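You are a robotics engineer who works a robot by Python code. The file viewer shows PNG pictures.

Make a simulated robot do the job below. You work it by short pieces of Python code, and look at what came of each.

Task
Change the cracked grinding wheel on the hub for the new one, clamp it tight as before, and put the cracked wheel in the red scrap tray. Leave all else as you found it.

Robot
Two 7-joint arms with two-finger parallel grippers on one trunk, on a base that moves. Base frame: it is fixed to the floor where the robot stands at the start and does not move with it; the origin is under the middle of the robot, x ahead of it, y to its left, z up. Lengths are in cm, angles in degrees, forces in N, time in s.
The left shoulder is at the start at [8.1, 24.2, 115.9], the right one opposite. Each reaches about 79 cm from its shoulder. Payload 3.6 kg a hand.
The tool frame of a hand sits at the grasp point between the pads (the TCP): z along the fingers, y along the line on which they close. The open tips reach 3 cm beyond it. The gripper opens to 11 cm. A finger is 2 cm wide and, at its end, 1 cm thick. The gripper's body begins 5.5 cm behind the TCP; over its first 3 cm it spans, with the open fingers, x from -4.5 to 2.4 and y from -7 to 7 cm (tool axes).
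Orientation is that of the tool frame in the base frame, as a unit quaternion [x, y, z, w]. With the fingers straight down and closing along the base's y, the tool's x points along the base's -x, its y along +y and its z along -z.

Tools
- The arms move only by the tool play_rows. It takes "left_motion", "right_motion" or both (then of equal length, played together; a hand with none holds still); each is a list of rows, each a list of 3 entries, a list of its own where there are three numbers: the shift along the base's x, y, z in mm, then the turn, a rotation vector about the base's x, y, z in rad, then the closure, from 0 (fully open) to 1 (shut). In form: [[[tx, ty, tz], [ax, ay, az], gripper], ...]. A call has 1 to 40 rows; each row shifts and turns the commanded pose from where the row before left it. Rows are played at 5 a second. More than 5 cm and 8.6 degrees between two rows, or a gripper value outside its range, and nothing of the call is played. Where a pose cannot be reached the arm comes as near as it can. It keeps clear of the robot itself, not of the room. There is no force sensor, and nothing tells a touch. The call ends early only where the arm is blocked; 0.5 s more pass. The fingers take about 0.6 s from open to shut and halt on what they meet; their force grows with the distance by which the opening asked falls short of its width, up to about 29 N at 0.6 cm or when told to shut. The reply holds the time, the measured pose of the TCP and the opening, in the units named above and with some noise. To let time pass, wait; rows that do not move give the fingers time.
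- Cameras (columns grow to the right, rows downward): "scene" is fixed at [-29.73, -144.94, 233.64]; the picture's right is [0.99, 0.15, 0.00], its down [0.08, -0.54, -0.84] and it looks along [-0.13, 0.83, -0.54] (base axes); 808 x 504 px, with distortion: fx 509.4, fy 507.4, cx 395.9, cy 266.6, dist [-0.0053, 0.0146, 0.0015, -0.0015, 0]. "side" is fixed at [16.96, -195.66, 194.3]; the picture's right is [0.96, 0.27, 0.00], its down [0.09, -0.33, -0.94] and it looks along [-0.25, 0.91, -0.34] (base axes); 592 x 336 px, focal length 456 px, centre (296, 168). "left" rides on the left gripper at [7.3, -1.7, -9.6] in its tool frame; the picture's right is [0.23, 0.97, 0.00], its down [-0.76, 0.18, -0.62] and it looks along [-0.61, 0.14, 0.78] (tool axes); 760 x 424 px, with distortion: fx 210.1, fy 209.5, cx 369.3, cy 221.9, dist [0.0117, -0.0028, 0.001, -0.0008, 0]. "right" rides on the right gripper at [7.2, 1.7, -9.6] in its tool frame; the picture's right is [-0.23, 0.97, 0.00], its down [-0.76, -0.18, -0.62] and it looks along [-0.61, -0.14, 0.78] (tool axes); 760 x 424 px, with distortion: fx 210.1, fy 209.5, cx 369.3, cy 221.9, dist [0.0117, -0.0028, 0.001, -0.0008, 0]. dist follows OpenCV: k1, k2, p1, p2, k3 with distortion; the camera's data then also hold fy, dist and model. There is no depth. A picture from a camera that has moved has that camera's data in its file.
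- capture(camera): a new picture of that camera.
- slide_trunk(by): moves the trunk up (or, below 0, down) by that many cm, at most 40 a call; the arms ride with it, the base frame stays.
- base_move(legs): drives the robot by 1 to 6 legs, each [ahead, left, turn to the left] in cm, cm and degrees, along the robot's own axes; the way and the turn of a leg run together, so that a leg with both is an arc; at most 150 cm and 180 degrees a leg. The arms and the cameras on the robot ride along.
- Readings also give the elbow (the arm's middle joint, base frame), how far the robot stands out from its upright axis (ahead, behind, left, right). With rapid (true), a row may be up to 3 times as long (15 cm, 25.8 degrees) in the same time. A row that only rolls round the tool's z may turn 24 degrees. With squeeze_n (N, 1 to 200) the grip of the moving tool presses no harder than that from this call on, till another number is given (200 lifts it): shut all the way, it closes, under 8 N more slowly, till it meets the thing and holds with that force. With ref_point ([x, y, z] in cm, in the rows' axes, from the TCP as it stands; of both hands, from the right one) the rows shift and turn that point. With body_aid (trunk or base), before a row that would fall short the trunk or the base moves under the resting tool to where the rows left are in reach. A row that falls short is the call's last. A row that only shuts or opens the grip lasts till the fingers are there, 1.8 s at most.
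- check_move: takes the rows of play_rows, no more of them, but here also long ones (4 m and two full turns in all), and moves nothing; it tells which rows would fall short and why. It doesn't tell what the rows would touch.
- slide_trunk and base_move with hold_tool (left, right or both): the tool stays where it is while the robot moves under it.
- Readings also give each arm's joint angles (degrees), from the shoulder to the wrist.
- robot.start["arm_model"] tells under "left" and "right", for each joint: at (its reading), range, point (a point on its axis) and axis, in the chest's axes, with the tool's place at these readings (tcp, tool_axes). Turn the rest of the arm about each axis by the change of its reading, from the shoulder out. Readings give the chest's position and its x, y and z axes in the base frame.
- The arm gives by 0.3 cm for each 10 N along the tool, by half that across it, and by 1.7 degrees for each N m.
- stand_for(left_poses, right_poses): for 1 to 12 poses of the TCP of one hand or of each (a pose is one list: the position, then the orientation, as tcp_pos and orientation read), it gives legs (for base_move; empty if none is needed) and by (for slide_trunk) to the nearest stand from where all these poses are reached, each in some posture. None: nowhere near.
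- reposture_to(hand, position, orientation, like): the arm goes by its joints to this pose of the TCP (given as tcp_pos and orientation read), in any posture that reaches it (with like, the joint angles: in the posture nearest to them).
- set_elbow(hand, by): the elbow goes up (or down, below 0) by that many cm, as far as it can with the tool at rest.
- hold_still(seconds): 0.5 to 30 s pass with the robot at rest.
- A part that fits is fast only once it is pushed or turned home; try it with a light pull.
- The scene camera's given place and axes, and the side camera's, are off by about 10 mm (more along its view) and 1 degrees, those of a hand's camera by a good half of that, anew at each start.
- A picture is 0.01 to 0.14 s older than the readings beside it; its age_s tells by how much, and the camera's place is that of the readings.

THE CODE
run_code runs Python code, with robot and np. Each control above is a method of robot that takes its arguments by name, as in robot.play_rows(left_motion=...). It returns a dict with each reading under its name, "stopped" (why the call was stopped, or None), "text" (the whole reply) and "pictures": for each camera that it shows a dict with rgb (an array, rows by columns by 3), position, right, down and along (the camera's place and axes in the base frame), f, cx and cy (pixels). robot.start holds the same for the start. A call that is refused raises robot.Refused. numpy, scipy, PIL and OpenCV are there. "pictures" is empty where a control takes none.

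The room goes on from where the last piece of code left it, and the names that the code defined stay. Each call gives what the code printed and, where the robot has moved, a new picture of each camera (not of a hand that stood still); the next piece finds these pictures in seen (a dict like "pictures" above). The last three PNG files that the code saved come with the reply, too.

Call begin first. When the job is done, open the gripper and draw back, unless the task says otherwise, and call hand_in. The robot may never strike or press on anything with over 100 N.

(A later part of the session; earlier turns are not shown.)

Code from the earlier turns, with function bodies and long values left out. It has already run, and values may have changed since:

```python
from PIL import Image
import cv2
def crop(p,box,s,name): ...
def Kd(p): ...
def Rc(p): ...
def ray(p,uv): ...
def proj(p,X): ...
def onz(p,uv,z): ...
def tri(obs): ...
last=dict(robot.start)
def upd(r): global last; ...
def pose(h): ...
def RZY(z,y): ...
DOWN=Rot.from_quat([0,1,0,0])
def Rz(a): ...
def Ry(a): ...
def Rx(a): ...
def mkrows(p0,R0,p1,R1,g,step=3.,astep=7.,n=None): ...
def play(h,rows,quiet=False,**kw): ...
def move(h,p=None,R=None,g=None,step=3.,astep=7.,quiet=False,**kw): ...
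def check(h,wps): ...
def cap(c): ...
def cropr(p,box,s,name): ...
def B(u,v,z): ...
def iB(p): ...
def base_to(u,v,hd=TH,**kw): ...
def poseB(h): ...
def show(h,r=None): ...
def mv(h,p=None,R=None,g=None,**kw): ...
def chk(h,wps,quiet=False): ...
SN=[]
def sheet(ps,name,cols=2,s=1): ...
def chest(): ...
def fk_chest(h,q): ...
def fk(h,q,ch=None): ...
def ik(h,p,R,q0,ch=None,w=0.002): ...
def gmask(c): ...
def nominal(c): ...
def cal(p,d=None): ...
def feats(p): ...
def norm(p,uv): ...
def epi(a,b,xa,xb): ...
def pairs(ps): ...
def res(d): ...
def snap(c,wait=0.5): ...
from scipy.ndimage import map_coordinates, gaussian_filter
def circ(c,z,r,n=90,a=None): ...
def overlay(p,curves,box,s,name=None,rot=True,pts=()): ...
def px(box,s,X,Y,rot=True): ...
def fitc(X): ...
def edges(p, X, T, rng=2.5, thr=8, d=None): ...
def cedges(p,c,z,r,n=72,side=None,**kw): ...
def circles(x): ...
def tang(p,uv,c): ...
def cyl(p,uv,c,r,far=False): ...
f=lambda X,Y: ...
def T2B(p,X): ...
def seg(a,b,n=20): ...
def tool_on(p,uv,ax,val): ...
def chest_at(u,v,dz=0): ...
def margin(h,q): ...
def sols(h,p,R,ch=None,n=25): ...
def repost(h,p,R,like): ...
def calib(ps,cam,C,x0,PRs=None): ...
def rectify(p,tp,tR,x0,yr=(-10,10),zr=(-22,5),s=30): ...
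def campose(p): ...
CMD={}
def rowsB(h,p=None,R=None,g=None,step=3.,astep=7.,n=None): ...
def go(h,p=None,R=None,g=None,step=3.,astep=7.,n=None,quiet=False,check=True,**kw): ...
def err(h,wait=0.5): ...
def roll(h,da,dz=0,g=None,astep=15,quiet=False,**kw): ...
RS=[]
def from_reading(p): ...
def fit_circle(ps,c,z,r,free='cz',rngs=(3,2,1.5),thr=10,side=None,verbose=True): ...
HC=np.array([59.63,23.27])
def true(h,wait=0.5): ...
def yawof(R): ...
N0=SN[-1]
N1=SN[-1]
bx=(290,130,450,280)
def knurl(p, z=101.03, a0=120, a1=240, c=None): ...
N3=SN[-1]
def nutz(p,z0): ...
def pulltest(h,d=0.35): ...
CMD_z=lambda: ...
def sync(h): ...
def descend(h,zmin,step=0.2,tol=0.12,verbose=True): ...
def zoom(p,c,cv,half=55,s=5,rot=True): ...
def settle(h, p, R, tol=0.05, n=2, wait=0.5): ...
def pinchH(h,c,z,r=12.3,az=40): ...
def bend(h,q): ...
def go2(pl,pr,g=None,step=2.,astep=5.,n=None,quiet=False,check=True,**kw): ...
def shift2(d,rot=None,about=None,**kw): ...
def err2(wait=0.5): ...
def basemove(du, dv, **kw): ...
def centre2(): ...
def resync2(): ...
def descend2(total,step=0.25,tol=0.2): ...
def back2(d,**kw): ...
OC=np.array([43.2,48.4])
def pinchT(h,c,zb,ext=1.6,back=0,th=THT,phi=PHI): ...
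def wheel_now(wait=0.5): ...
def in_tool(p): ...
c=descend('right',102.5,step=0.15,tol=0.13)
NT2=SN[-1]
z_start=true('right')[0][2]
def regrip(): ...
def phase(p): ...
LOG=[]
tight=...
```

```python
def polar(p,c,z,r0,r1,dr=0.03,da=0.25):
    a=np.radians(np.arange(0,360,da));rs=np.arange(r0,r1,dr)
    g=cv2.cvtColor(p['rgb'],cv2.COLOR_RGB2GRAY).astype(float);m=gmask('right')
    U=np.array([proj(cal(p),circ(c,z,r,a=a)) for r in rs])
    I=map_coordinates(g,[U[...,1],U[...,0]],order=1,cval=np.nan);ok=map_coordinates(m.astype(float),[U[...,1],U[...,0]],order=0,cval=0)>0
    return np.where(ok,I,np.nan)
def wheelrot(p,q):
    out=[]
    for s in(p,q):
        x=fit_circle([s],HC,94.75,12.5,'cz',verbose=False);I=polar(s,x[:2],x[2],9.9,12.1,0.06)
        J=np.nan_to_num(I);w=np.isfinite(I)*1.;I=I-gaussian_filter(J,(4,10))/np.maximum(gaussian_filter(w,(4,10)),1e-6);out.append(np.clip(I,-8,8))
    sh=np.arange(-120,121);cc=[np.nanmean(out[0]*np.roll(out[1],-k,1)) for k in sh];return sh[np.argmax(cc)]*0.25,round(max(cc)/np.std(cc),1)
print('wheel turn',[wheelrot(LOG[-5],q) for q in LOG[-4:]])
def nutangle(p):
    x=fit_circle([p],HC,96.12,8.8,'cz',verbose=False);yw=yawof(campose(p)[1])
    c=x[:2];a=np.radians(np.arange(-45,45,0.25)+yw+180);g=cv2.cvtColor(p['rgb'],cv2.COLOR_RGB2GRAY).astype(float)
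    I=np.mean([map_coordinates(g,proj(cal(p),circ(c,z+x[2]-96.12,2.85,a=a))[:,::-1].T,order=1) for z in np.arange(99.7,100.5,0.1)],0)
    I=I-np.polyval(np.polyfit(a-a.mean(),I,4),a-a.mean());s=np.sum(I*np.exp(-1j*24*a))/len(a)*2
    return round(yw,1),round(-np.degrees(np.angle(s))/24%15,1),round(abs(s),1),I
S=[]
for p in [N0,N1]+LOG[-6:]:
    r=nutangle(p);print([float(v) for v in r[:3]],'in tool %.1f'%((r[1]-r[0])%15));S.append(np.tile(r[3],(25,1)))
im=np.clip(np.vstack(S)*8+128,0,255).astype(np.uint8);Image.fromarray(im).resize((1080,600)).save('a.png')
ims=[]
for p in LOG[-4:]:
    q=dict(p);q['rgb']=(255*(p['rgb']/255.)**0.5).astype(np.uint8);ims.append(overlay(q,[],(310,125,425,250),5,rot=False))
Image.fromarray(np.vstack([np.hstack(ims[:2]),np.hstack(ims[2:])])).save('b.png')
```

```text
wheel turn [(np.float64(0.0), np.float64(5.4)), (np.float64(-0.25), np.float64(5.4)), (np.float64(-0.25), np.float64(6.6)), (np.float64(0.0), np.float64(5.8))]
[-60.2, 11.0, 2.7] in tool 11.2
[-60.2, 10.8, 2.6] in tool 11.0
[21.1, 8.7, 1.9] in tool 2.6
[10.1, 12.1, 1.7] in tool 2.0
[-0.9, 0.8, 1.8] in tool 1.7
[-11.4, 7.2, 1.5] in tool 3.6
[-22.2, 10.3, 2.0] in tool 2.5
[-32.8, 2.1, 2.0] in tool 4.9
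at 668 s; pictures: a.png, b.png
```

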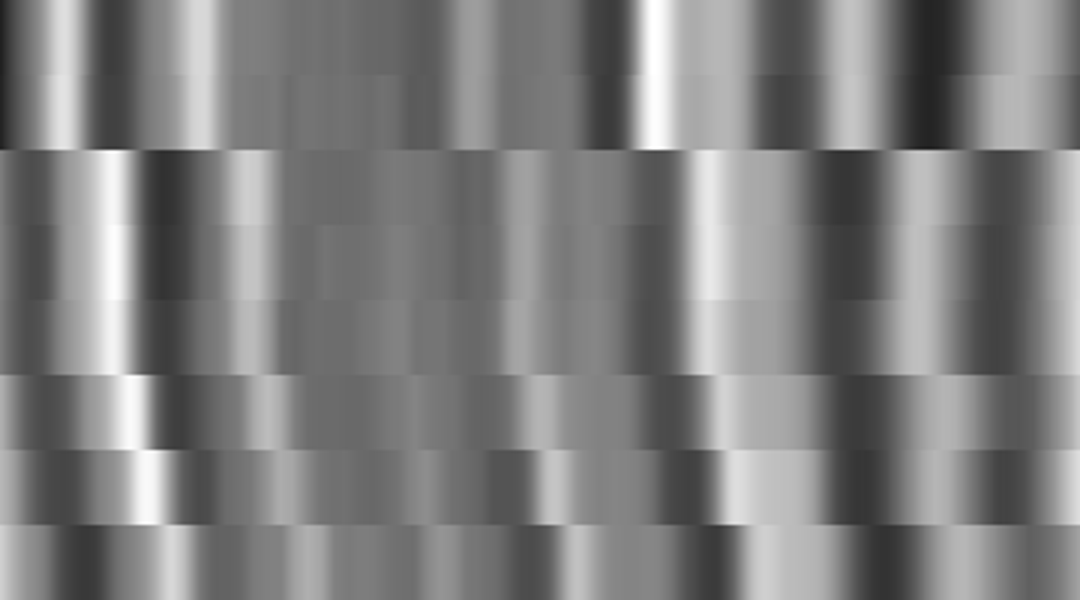

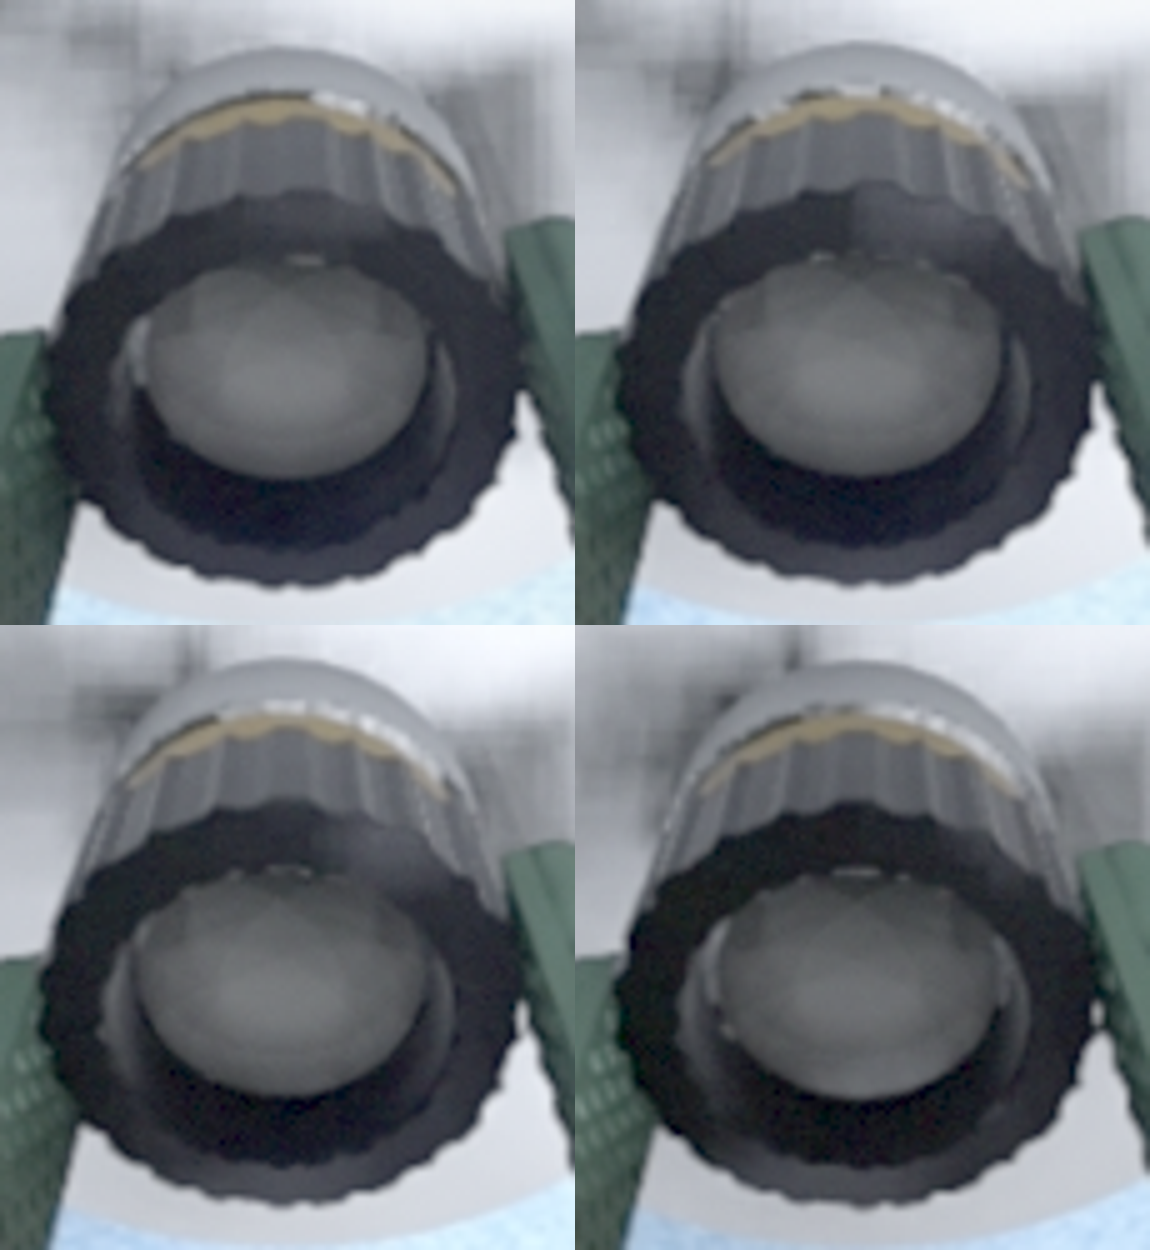

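```python
S=[];i0=N1['i']
go('right',g=0.3,n=1,quiet=True);err('right');REL=SN[-1]
upd(robot.hold_still(seconds=2));REL2=snap('right')
for p in [N0]+SN[i0:i0+4]+[N3]+[LOG[-4],LOG[-1],REL,REL2]:
    r=nutangle(p);S.append(np.tile(r[3],(25,1)))
    xf=fit_circle([in_tool(p)],(0.1,0.08),96.12-campose(p)[0][2],8.8,'cz',verbose=False)
    print(p['i'],'yaw %.2f %.2f'%(yawof(campose(p)[1]),yawof(p['tR'])),'flange in tool',xf[:3])
im=np.clip(np.vstack(S)*8+128,0,255).astype(np.uint8);Image.fromarray(im).resize((1080,750)).save('a.png')
```

```text
right pose [ 59.83  23.23 102.33] err [ 0.2  -0.04  0.1 ] rot [-0.03  0.26  0.18] | read-err [ 0.12 -0.01  0.09] w 7.71
32 yaw -60.21 -60.31 flange in tool [ 0.12  0.03 -6.09]
33 yaw -60.21 -60.31 flange in tool [ 0.16  0.08 -6.13]
34 yaw -50.11 -50.20 flange in tool [ 0.16  0.08 -6.14]
35 yaw -39.93 -40.03 flange in tool [ 0.18  0.07 -6.12]
36 yaw -29.96 -29.92 flange in tool [ 0.17  0.07 -6.11]
37 yaw 90.13 90.11 flange in tool [ 0.16  0.08 -6.17]
291 yaw -0.86 -0.84 flange in tool [ 0.14  0.07 -6.21]
294 yaw -32.81 -32.81 flange in tool [-0.    0.1  -6.21]
295 yaw -33.79 -33.84 flange in tool [-0.04  0.05 -6.27]
296 yaw -33.78 -33.84 flange in tool [-0.03  0.05 -6.27]
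at 672 s; pictures: scene, right, side, a.png
```

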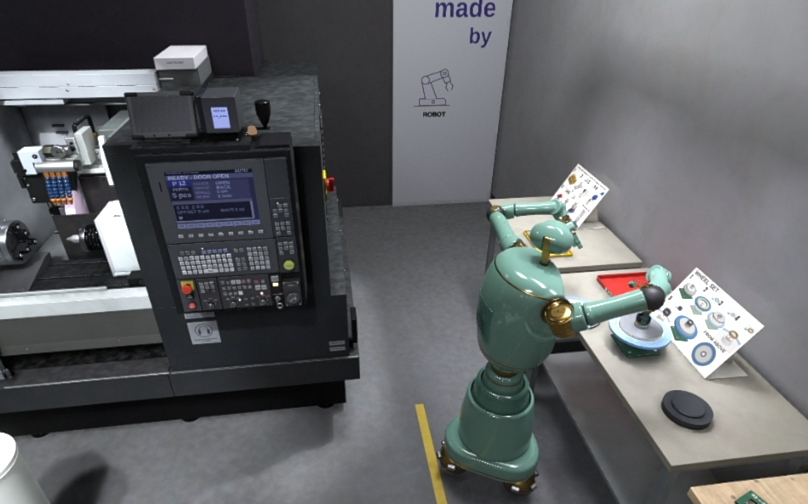

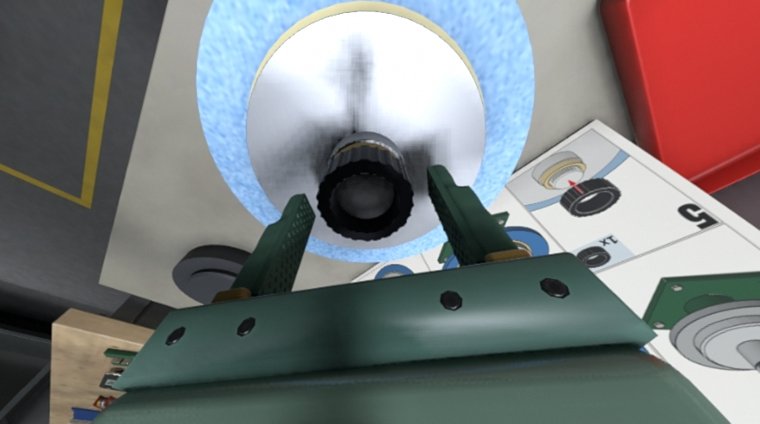

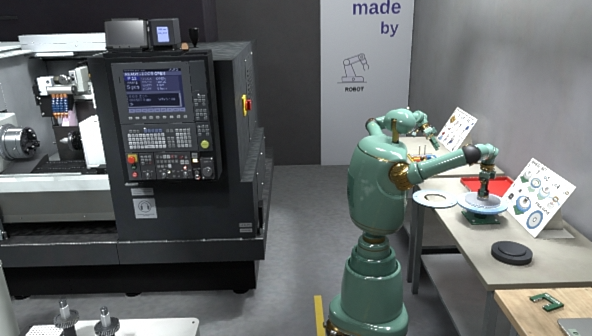

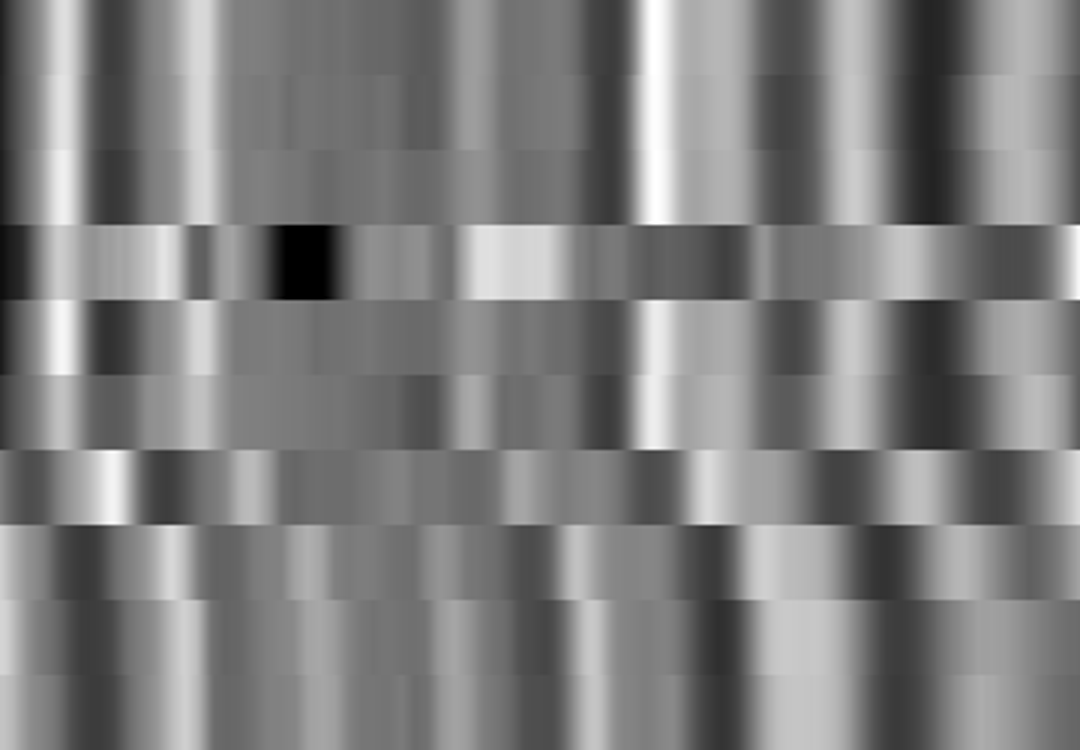

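```python
sync('right')
settle('right',campose(N0)[0]*0.5+N0['tp']*0.5,Rz(-60.2)*DOWN,n=3);go('right',g=0.25,n=1,quiet=True);err('right');C0=SN[-1]
go('right',(*HC,108),step=1.2,quiet=True);go('right',None,DOWN,g=0,quiet=True)
settle('right',SN[4]['tp'],SN[4]['tR'],n=2);C1=snap('right')
def boost(p):
    q=dict(p);q['rgb']=(255*(p['rgb']/255.)**0.6).astype(np.uint8);return q
Image.fromarray(np.hstack([overlay(boost(p),[],(310,125,425,250),6,rot=False) for p in(N0,C0)])).save('a.png')
cv=[circ(HC,101.05,2.88,48),circ(HC,99.0,2.88,48),circ(HC,96.1,2.9,48)]
Image.fromarray(np.hstack([zoom(boost(p),(*HC,99),cv,55,6.5) for p in(SN[4],C1)])).save('b.png')
for p in(N0,C0):
    q=in_tool(p);f=fit_circle([q],(0.1,0.08),-6.1,8.8,'cz',verbose=False);w=fit_circle([q],(0.1,0.08),-7.45,12.5,'cz',verbose=False)
    n=fit_circle([q],f[:2],-1.15,2.88,'z',side=-1,verbose=False);print('nut top - flange top %.3f'%(n[2]-f[2]),'flange - wheel %.3f'%(f[2]-w[2]))
```

```text
sync right [ 59.83  23.23 102.32]
right pose [ 59.45  23.18 102.27] err [-0.17 -0.1   0.06] rot [-0.2  -0.41 -0.09] | read-err [-0.19 -0.11  0.02] w 8.21
nut top - flange top 4.930 flange - wheel 1.366
nut top - flange top 5.050 flange - wheel 1.324
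at 687 s; pictures: scene, right, side, a.png, b.png
```

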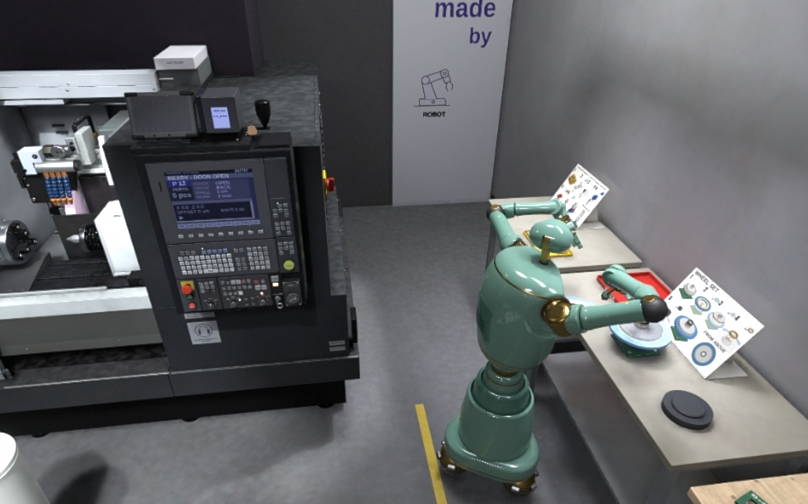

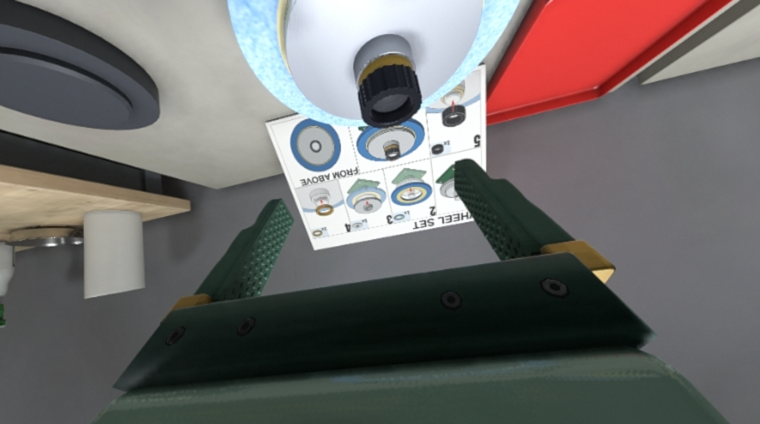

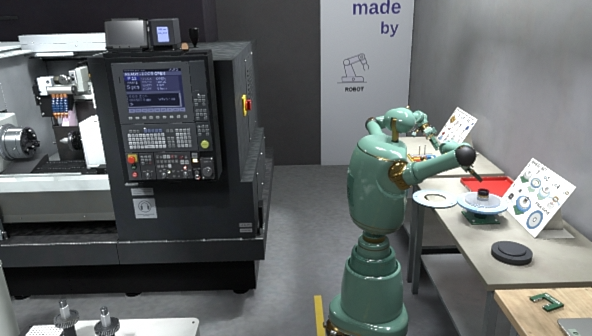

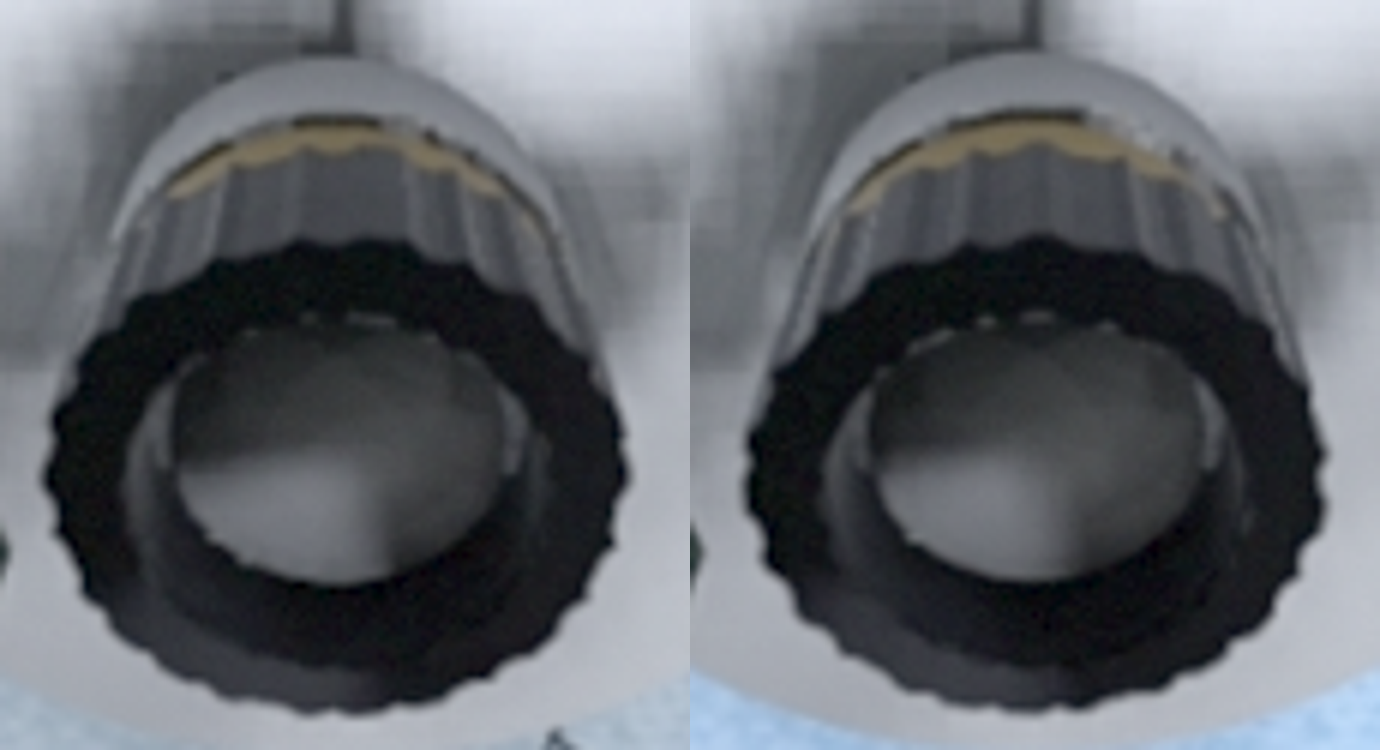

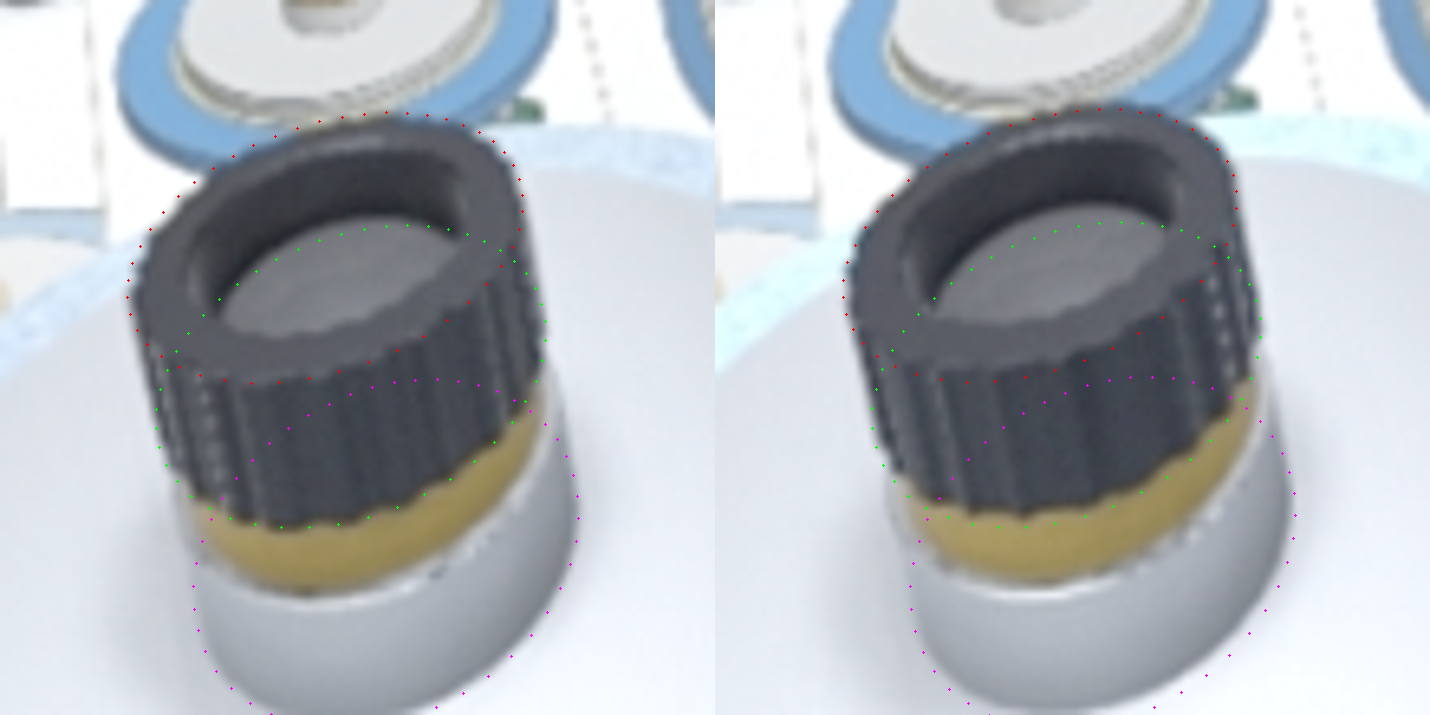

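```python
go('right',(*HC,108),DOWN,g=0.3,quiet=True);go('right',None,Rz(40)*DOWN,quiet=True)
settle('right',(*HC,102.2),Rz(40)*DOWN,n=3);err('right');L2=[SN[-1]]
go('right',g=1,n=1,quiet=True);err('right');L2.append(SN[-1])
def pshift(a,b):
    A=nutangle(a)[3];B_=nutangle(b)[3];sh=np.arange(-28,33)
    cc=[np.mean(A[40:-40]*np.roll(B_,-k)[40:-40]) for k in sh];return sh[np.argmax(cc)]*0.25
stall=0
for k in range(12):
    roll('right',-5,astep=2.5,quiet=True);p,R=true('right');L2.append(SN[-1])
    lag=np.degrees((R*CMD['right'][1].inv()).as_rotvec())[2];dy=yawof(campose(L2[-1])[1])-yawof(campose(L2[-2])[1]);sl=pshift(L2[-2],L2[-1])
    print('hand turned %.1f slip %.1f nut turned %.1f lag %.2f w %.2f'%(-dy,sl,-dy-sl,lag,last['right_grip_width']),p)
    stall=stall+1 if -dy-sl<1.2 and k>0 else 0
    if stall>=2 or lag>3.5 or last['right_grip_width']<5.5: break
im=np.clip(np.vstack([np.tile(nutangle(p)[3],(20,1)) for p in L2])*8+128,0,255).astype(np.uint8);Image.fromarray(im).resize((1080,50*len(L2))).save('a.png')
```

```text
right pose [ 59.57  23.24 102.26] err [-0.06 -0.03  0.06] rot [ 0.37 -0.15 -0.1 ] | read-err [-0.08 -0.06  0.07] w 7.68
right pose [ 59.64  23.25 102.21] err [ 0.01 -0.02  0.01] rot [ 0.35 -0.14 -0.1 ] | read-err [-0.01 -0.02  0.01] w 5.73
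hand turned 3.9 slip 1.5 nut turned 2.4 lag 0.99 w 5.77 [ 59.64  23.24 102.19]
hand turned 5.5 slip 5.5 nut turned -0.0 lag 0.54 w 5.77 [ 59.7   23.27 102.18]
hand turned 4.7 slip 4.5 nut turned 0.2 lag 0.81 w 5.70 [ 59.68  23.25 102.16]
at 700 s; pictures: scene, right, side, a.png
```

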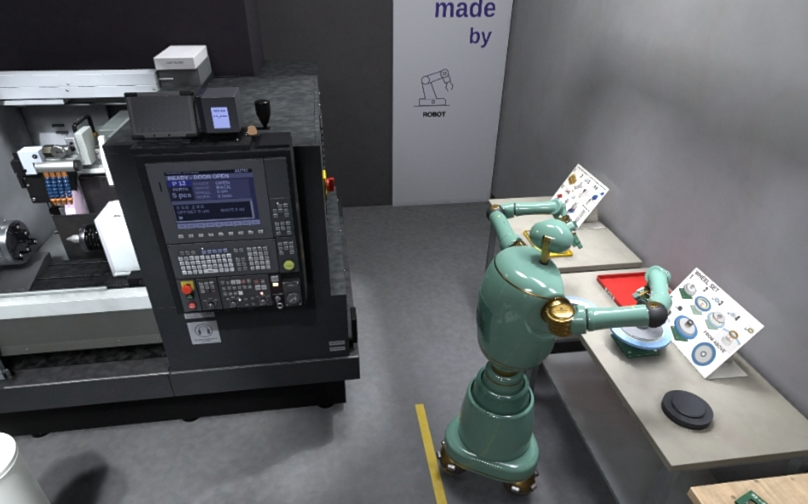

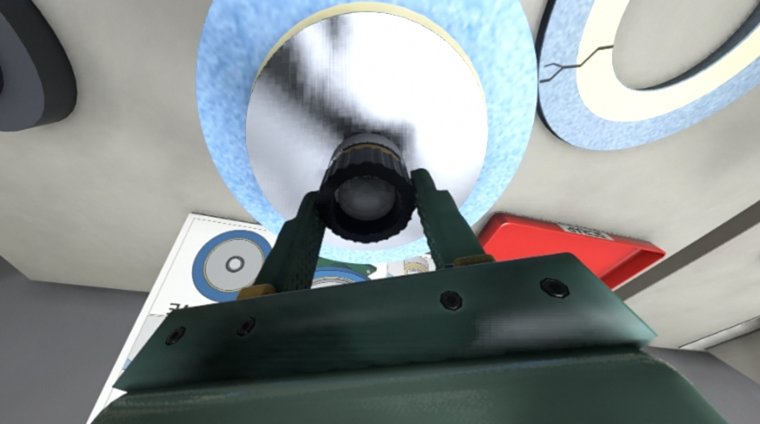

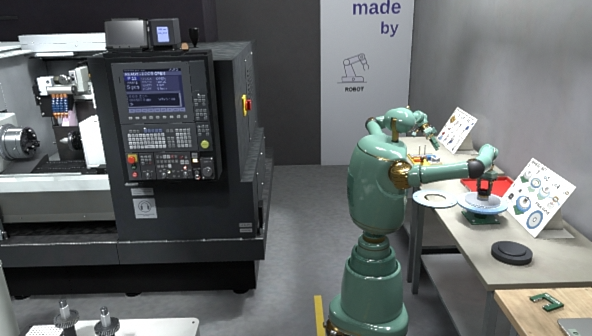

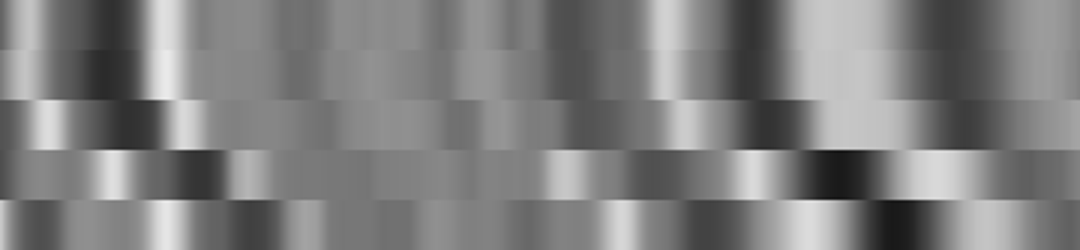

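```python
go('right',g=0.25,n=1,quiet=True);sync('right')
go('right',(*HC,110),Rz(yawof(CMD['right'][1]))*DOWN,step=1.2,quiet=True);go('right',None,DOWN,quiet=True)
RP=Ry(-35)*DOWN
def ringG(h,c,zb):
    sg=1 if h=='left' else -1
    return np.array([c[0]-1.2,c[1]+9.42*sg,zb+3.15]),RP
TC=np.array([80.9,60.0])
for (ub,vb),c,zs in(((-15,48.4),OC,(100,85)),((7,60),TC-[15.7,0],(91,)),((7,60),TC,(91,85.3))):
    ch=chest_at(ub,vb)
    for h in('left',):
        q=np.array([70,20,-60,90,110,-100,90.])
        for z in zs:
            q,e=ik(h,*ringG(h,c,z),q,ch);print(ub,z,np.round(q),round(e,2),'elbow',fk(h,q,ch)[2][3])
p=SN[-1]
print('sheet left edge',tri([(cal(SN[1]),(551,77)),(cal(RS[0]),(596,15)),(cal(SN[3]),(462,120)),(cal(SN[4]),(487,66))]))
```

```text
sync right [ 59.68  23.2  102.31]
-15 100 [  86.   26.  -67.  106.   89. -121.  109.] 0.0 elbow [ 21.63  83.65 109.7 ]
-15 85 [  72.   27.  -76.  102.   63. -100.  102.] 0.0 elbow [ 18.91  84.04 102.44]
7 91 [  74.   26.  -68.  105.   72. -112.  103.] 0.0 elbow [ 41.64  95.29 103.63]
7 91 [ 86.  10. -74.  54.  69. -80.  69.] 0.0 elbow [ 45.54  86.63 109.15]
7 85.3 [ 82.   8. -76.  49.  64. -71.  67.] 0.0 elbow [ 44.98  85.64 106.72]
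sheet left edge (array([78.08, 42.06, 85.03]), [0.05, 0.13, 0.1, 0.09])
at 705 s; pictures: scene, right, side
```

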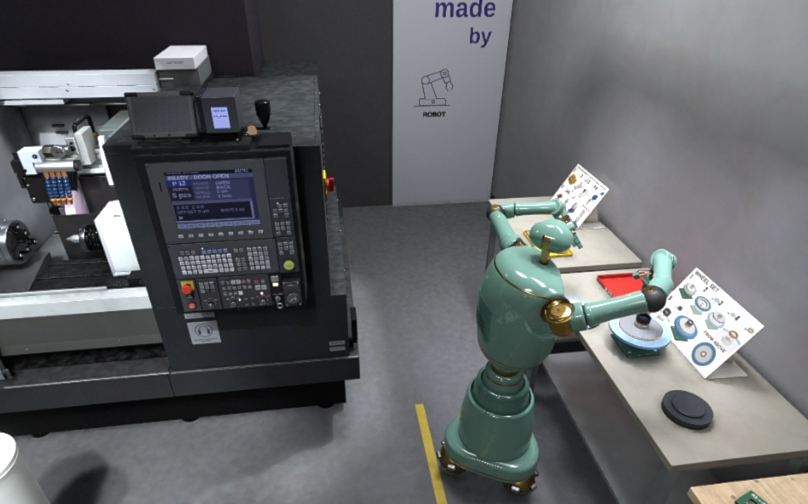

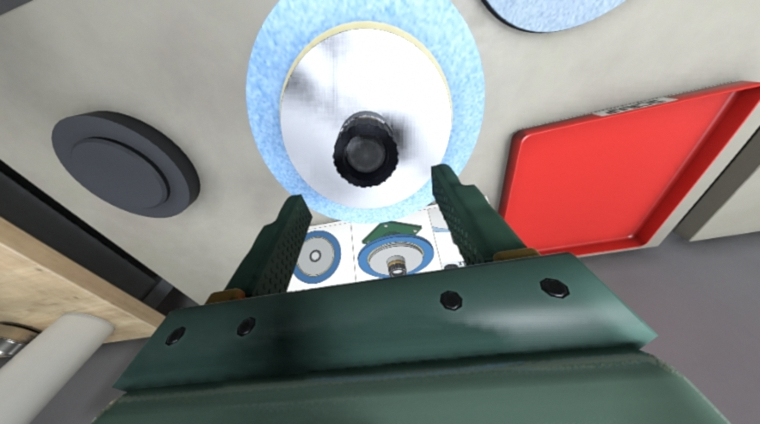

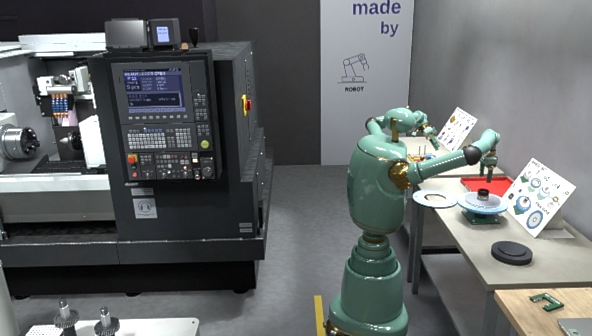

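```python
x,y,h=last['robot x, y, heading'];b=iB([x,y,0])
basemove(-15-b[0],48.4-b[1]);sync('left');sync('right')
go('right',*ringG('right',OC,100),g=0.25)
go('left',*ringG('left',OC,100),g=0.25)
err2();OA=SN[-2:]
go2(ringG('left',OC,90),ringG('right',OC,90),step=1.5);err2();OA+=SN[-2:]
for p in OA: fit_circle([p],OC,86.32,9.32,'c');fit_circle([p],OC,86.32,6.35,'c',rngs=(2,1.5))
print(iB(last['left_elbow']),iB(last['right_elbow']))
```

```text
base [-15.06  48.07   0.  ] 16.1 None
sync left [ 26.93  85.59 111.96]
sync right [ 38.95  39.24 110.02]
right p [ 42.13  39.03 102.99] z [0.576, -0.001, -0.818] y [0.0, 1.0, -0.002] w 8.23 J [119.4, 26.4, -108.5, 105.3, 92.6, -83.5, 109.3] t 711.3 
left p [ 42.01  57.8  103.07] z [0.578, 0.003, -0.816] y [0.0, 1.0, 0.004] w 8.31 J [83.1, 24.4, -63.6, 105.7, 88.5, -124.6, 108.9] t 714.0 
left pose [ 41.96  57.84 103.09] err [-0.04  0.02 -0.06] rot [ 0.15 -0.2  -0.1 ] | read-err [ 0.01  0.04 -0.12] w 8.31
right pose [ 42.11  39.13 102.89] err [ 0.11  0.15 -0.26] rot [-0.15 -0.11  0.02] | read-err [ 0.14  0.07 -0.22] w 8.23
left p [42.05 57.68 92.99] z [0.576, 0.002, -0.817] y [0.001, 1.0, 0.003] w 8.31 J [71.1, 25.4, -67.1, 104.5, 69.8, -111.2, 101.7] t 717.3 
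right p [42.3  39.25 92.98] z [0.576, -0.001, -0.818] y [0.0, 1.0, -0.002] w 8.23 J [107.6, 24.9, -112.5, 104.0, 76.9, -78.7, 114.4] t 717.3 
left pose [42.07 57.72 93.  ] err [ 0.07 -0.1  -0.15] rot [ 0.18 -0.12 -0.07] | read-err [ 0.06 -0.15 -0.16] w 8.31
right pose [42.21 39.22 92.97] err [ 0.21  0.24 -0.18] rot [-0.13 -0.09 -0.01] | read-err [ 0.3   0.27 -0.18] w 8.23
c [43.01 48.42] z 86.32 r 9.32 n 35 med 0.12
c [42.95 48.5 ] z 86.32 r 6.35 n 35 med 0.15
c [42.96 48.46] z 86.32 r 9.32 n 35 med 0.12
c [42.9 48.4] z 86.32 r 6.35 n 34 med 0.13
c [42.94 48.37] z 86.32 r 9.32 n 29 med 0.25
c [43.08 48.51] z 86.32 r 6.35 n 11 med 0.58
c [43.15 48.4 ] z 86.32 r 9.32 n 41 med 0.13
c [42.95 48.3 ] z 86.32 r 6.35 n 44 med 0.23
[ 18.99  83.54 102.8 ] [ 22.42  13.52 118.55]
at 718 s; pictures: scene, right, left, side
```

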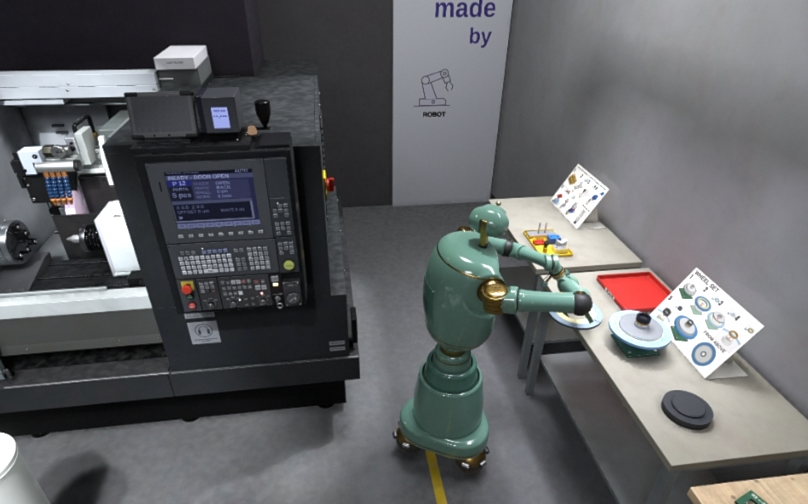

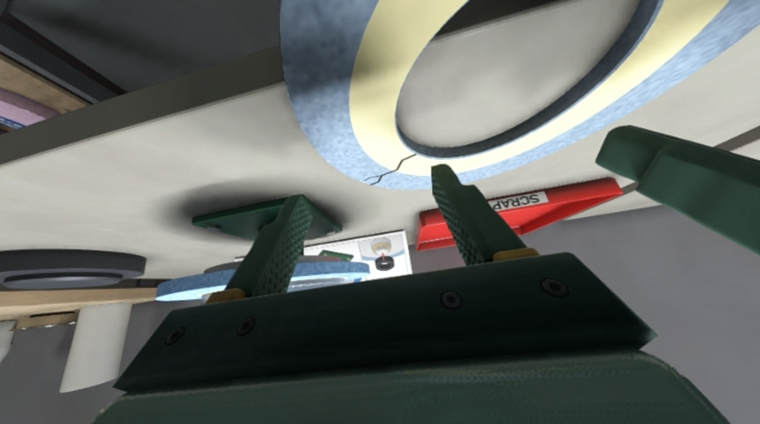

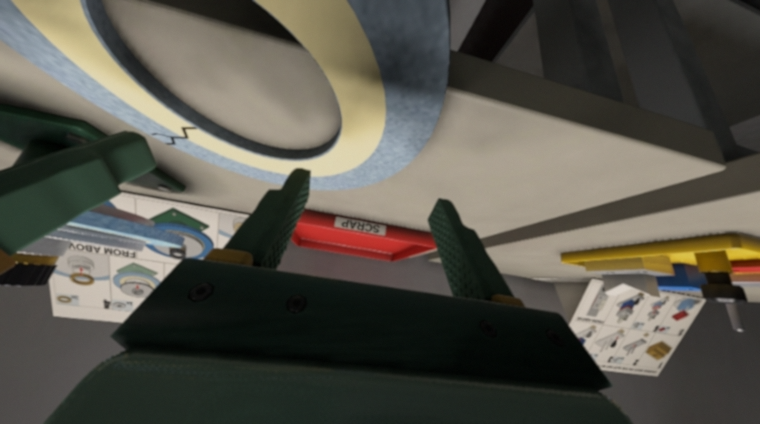

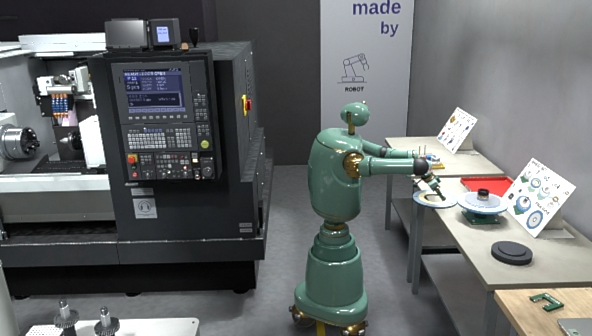

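```python
OC=np.array([43.1,48.42]);sync('left');sync('right')
go2(ringG('left',OC,86.8),ringG('right',OC,86.8),step=0.8,quiet=True);err2()
go2(ringG('left',OC,85.4),ringG('right',OC,85.4),step=0.4,quiet=True);a,b=err2()
if max(a[0][2],b[0][2])<0.25:
    go2(ringG('left',OC,85.0),ringG('right',OC,85.0),step=0.2,quiet=True);err2()
    go2(None,None,g=0.39,quiet=True);go2(None,None,g=1,quiet=True);err2();OG0=SN[-2:]
    TO={h:true(h) for h in CMD}
    shift2((0,0,1.2),step=0.25,quiet=True);err2()
    upd(robot.hold_still(seconds=3));err2();OG1=SN[-2:]
    Image.fromarray(np.vstack([np.hstack([overlay(p,[],(200,40,560,280),2,rot=False) for p in o]) for o in(OG0,OG1)])).save('a.png')
```

```text
sync left [42.07 57.71 93.  ]
sync right [42.21 39.22 92.96]
left pose [41.89 57.93 90.02] err [-0.01  0.09  0.07] rot [ 0.2  -0.18 -0.06] | read-err [0.05 0.14 0.03] w 8.31
right pose [41.83 38.97 90.13] err [-0.07 -0.03  0.18] rot [-0.18 -0.1   0.  ] | read-err [-0.03  0.01  0.14] w 8.23
left pose [41.9 57.9 88.6] err [0.   0.06 0.05] rot [ 0.12 -0.17 -0.09] | read-err [-0.01  0.07 -0.01] w 8.31
right pose [41.9  38.93 88.64] err [-0.   -0.07  0.09] rot [-0.16 -0.13  0.01] | read-err [-0.08 -0.08  0.09] w 8.23
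left pose [41.88 57.93 88.24] err [-0.02  0.09  0.09] rot [ 0.15 -0.13 -0.14] | read-err [-0.02  0.16  0.09] w 8.31
right pose [41.78 38.95 88.28] err [-0.12 -0.05  0.13] rot [-0.09 -0.07  0.03] | read-err [-0.19 -0.03  0.13] w 8.23
left pose [41.7  57.85 88.22] err [-0.2   0.01  0.07] rot [-0.29 -0.06 -0.16] | read-err [-0.27  0.03  0.03] w 6.18
right pose [41.81 39.   88.25] err [-0.09 -0.    0.1 ] rot [0.35 0.03 0.02] | read-err [-0.06  0.01  0.04] w 6.2
left pose [41.89 57.81 89.26] err [-0.01 -0.03 -0.09] rot [-0.24  0.2  -0.18] | read-err [ 0.1  -0.05 -0.12] w 6.18
right pose [41.84 38.84 89.25] err [-0.06 -0.16 -0.1 ] rot [ 0.35  0.26 -0.17] | read-err [-0.14 -0.18 -0.1 ] w 6.2
left pose [41.88 57.8  89.24] err [-0.02 -0.04 -0.11] rot [-0.24  0.19 -0.18] | read-err [ 0.1  -0.05 -0.14] w 6.18
right pose [41.83 38.84 89.24] err [-0.07 -0.16 -0.11] rot [ 0.36  0.27 -0.17] | read-err [-0.14 -0.18 -0.11] w 6.2
at 737 s; pictures: scene, right, left, side, a.png
```

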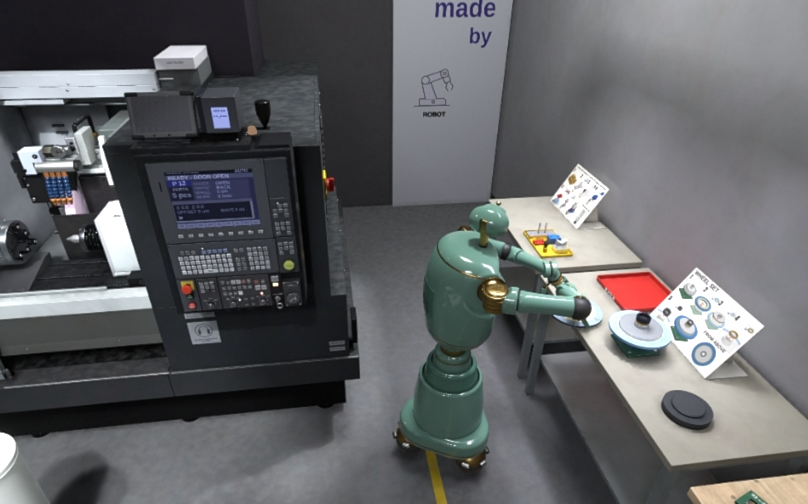

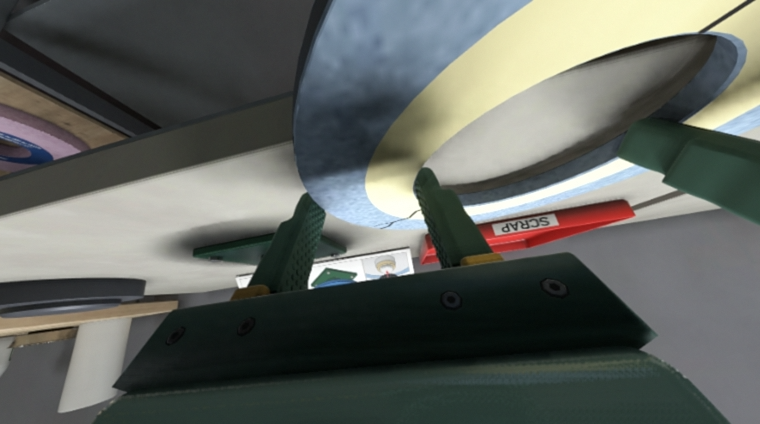

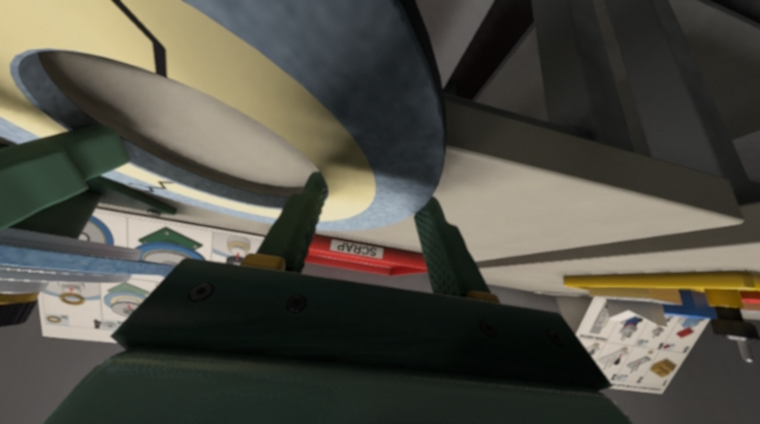

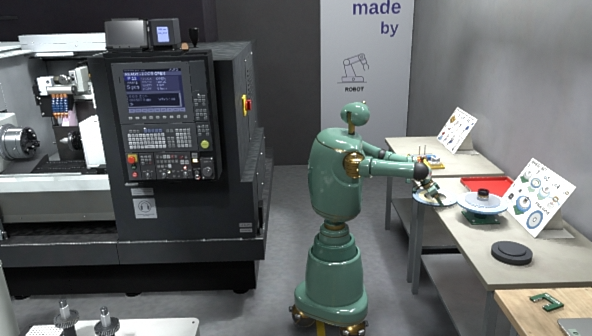

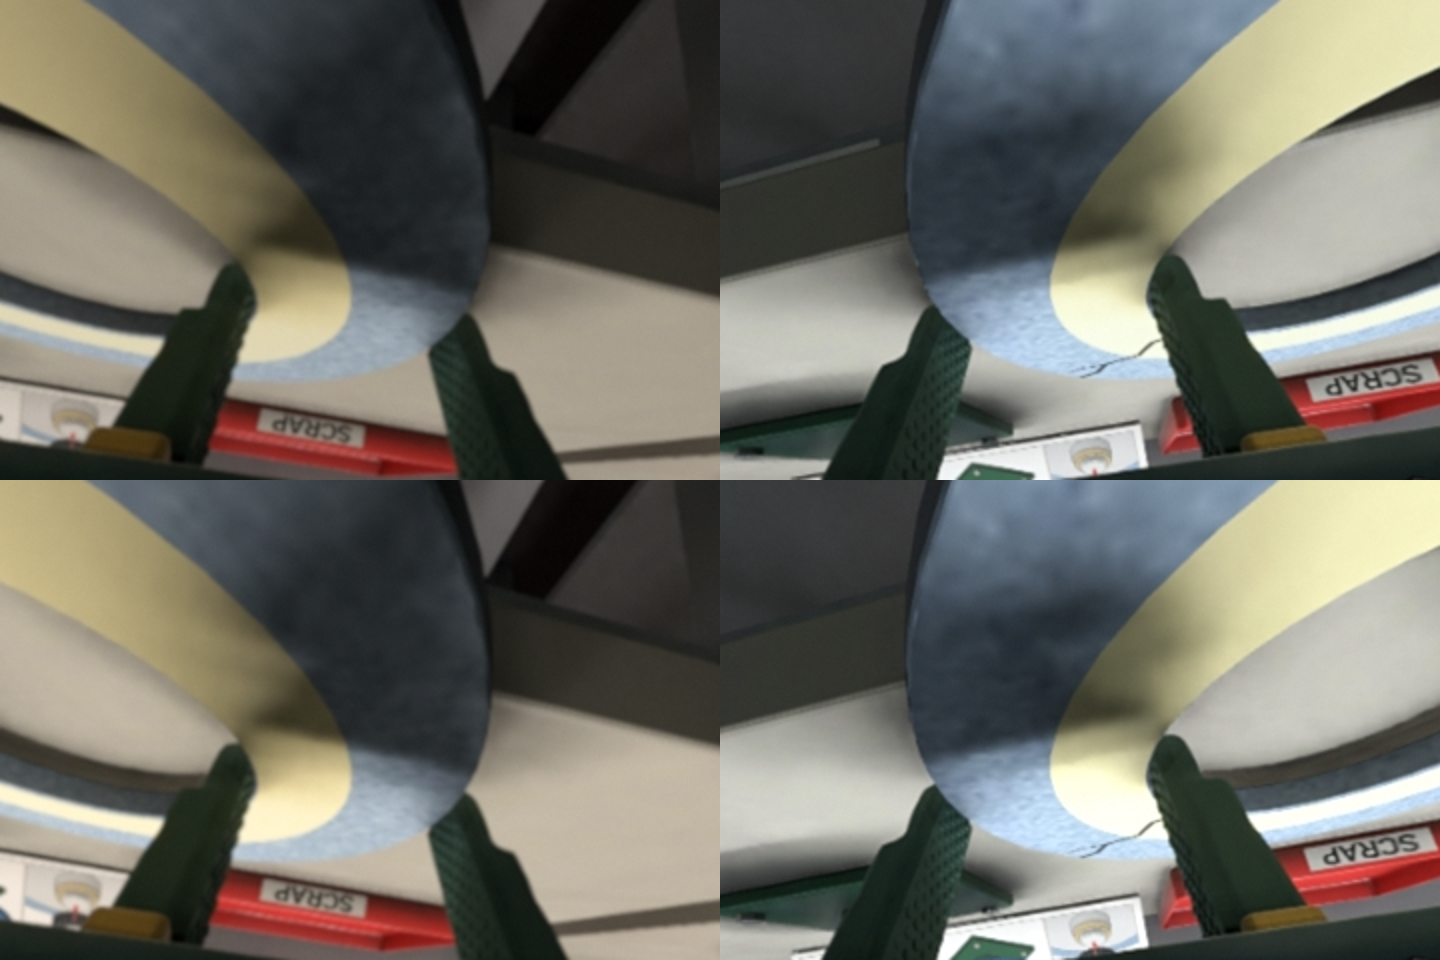

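```python
OOFF=np.r_[OC,85.0]-np.mean([TO[h][0] for h in TO],0)
def old_now():
    t={h:true(h) for h in CMD};m=np.mean([t[h][0] for h in t],0)+OOFF
    print('old wheel bottom centre',m,'w',last['left_grip_width'],last['right_grip_width'],'L-R',t['left'][0]-t['right'][0]);return m
shift2((0,0,3.3),step=0.6,quiet=True)
basemove(0,11.6);m=old_now()
shift2((8,0,0),step=0.8,quiet=True)
basemove(21.5,60-m[1]);resync2();m=old_now();OT=SN[-2:]
print(iB(last['left_elbow']),iB(last['right_elbow']),last['stands out'])
def rect(u0,u1,v0,v1,z): return np.vstack([seg((u0,v0,z),(u1,v0,z),30),seg((u1,v0,z),(u1,v1,z),30),seg((u1,v1,z),(u0,v1,z),30),seg((u0,v1,z),(u0,v0,z),30)])
cv=[rect(66.7,96.9,44.9,75.0,87.4),rect(66.7,96.9,44.9,75.0,85),circ(m[:2],m[2]+1.3,12.5)]
Image.fromarray(np.vstack([overlay(p,cv,(80,60,720,300),2.2) for p in OT])).save('a.png')
```

```text
base [-15.18  59.79   0.  ] 16.2 None
old wheel bottom centre [43.24 60.08 89.22] w 6.18 6.2 L-R [ 0.05 18.79 -0.03]
base [ 6.06 59.85  0.  ] 16.1 None
offset [ 0.14 -0.11 -0.17]
old wheel bottom centre [72.44 60.12 89.25] w 6.18 6.19 L-R [ 0.11 18.84 -0.16]
[ 41.78  91.46 103.49] [ 44.17  27.84 116.61] [67.7, 32.2, 39.1, 39.7]
at 749 s; pictures: scene, right, left, side, a.png
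```

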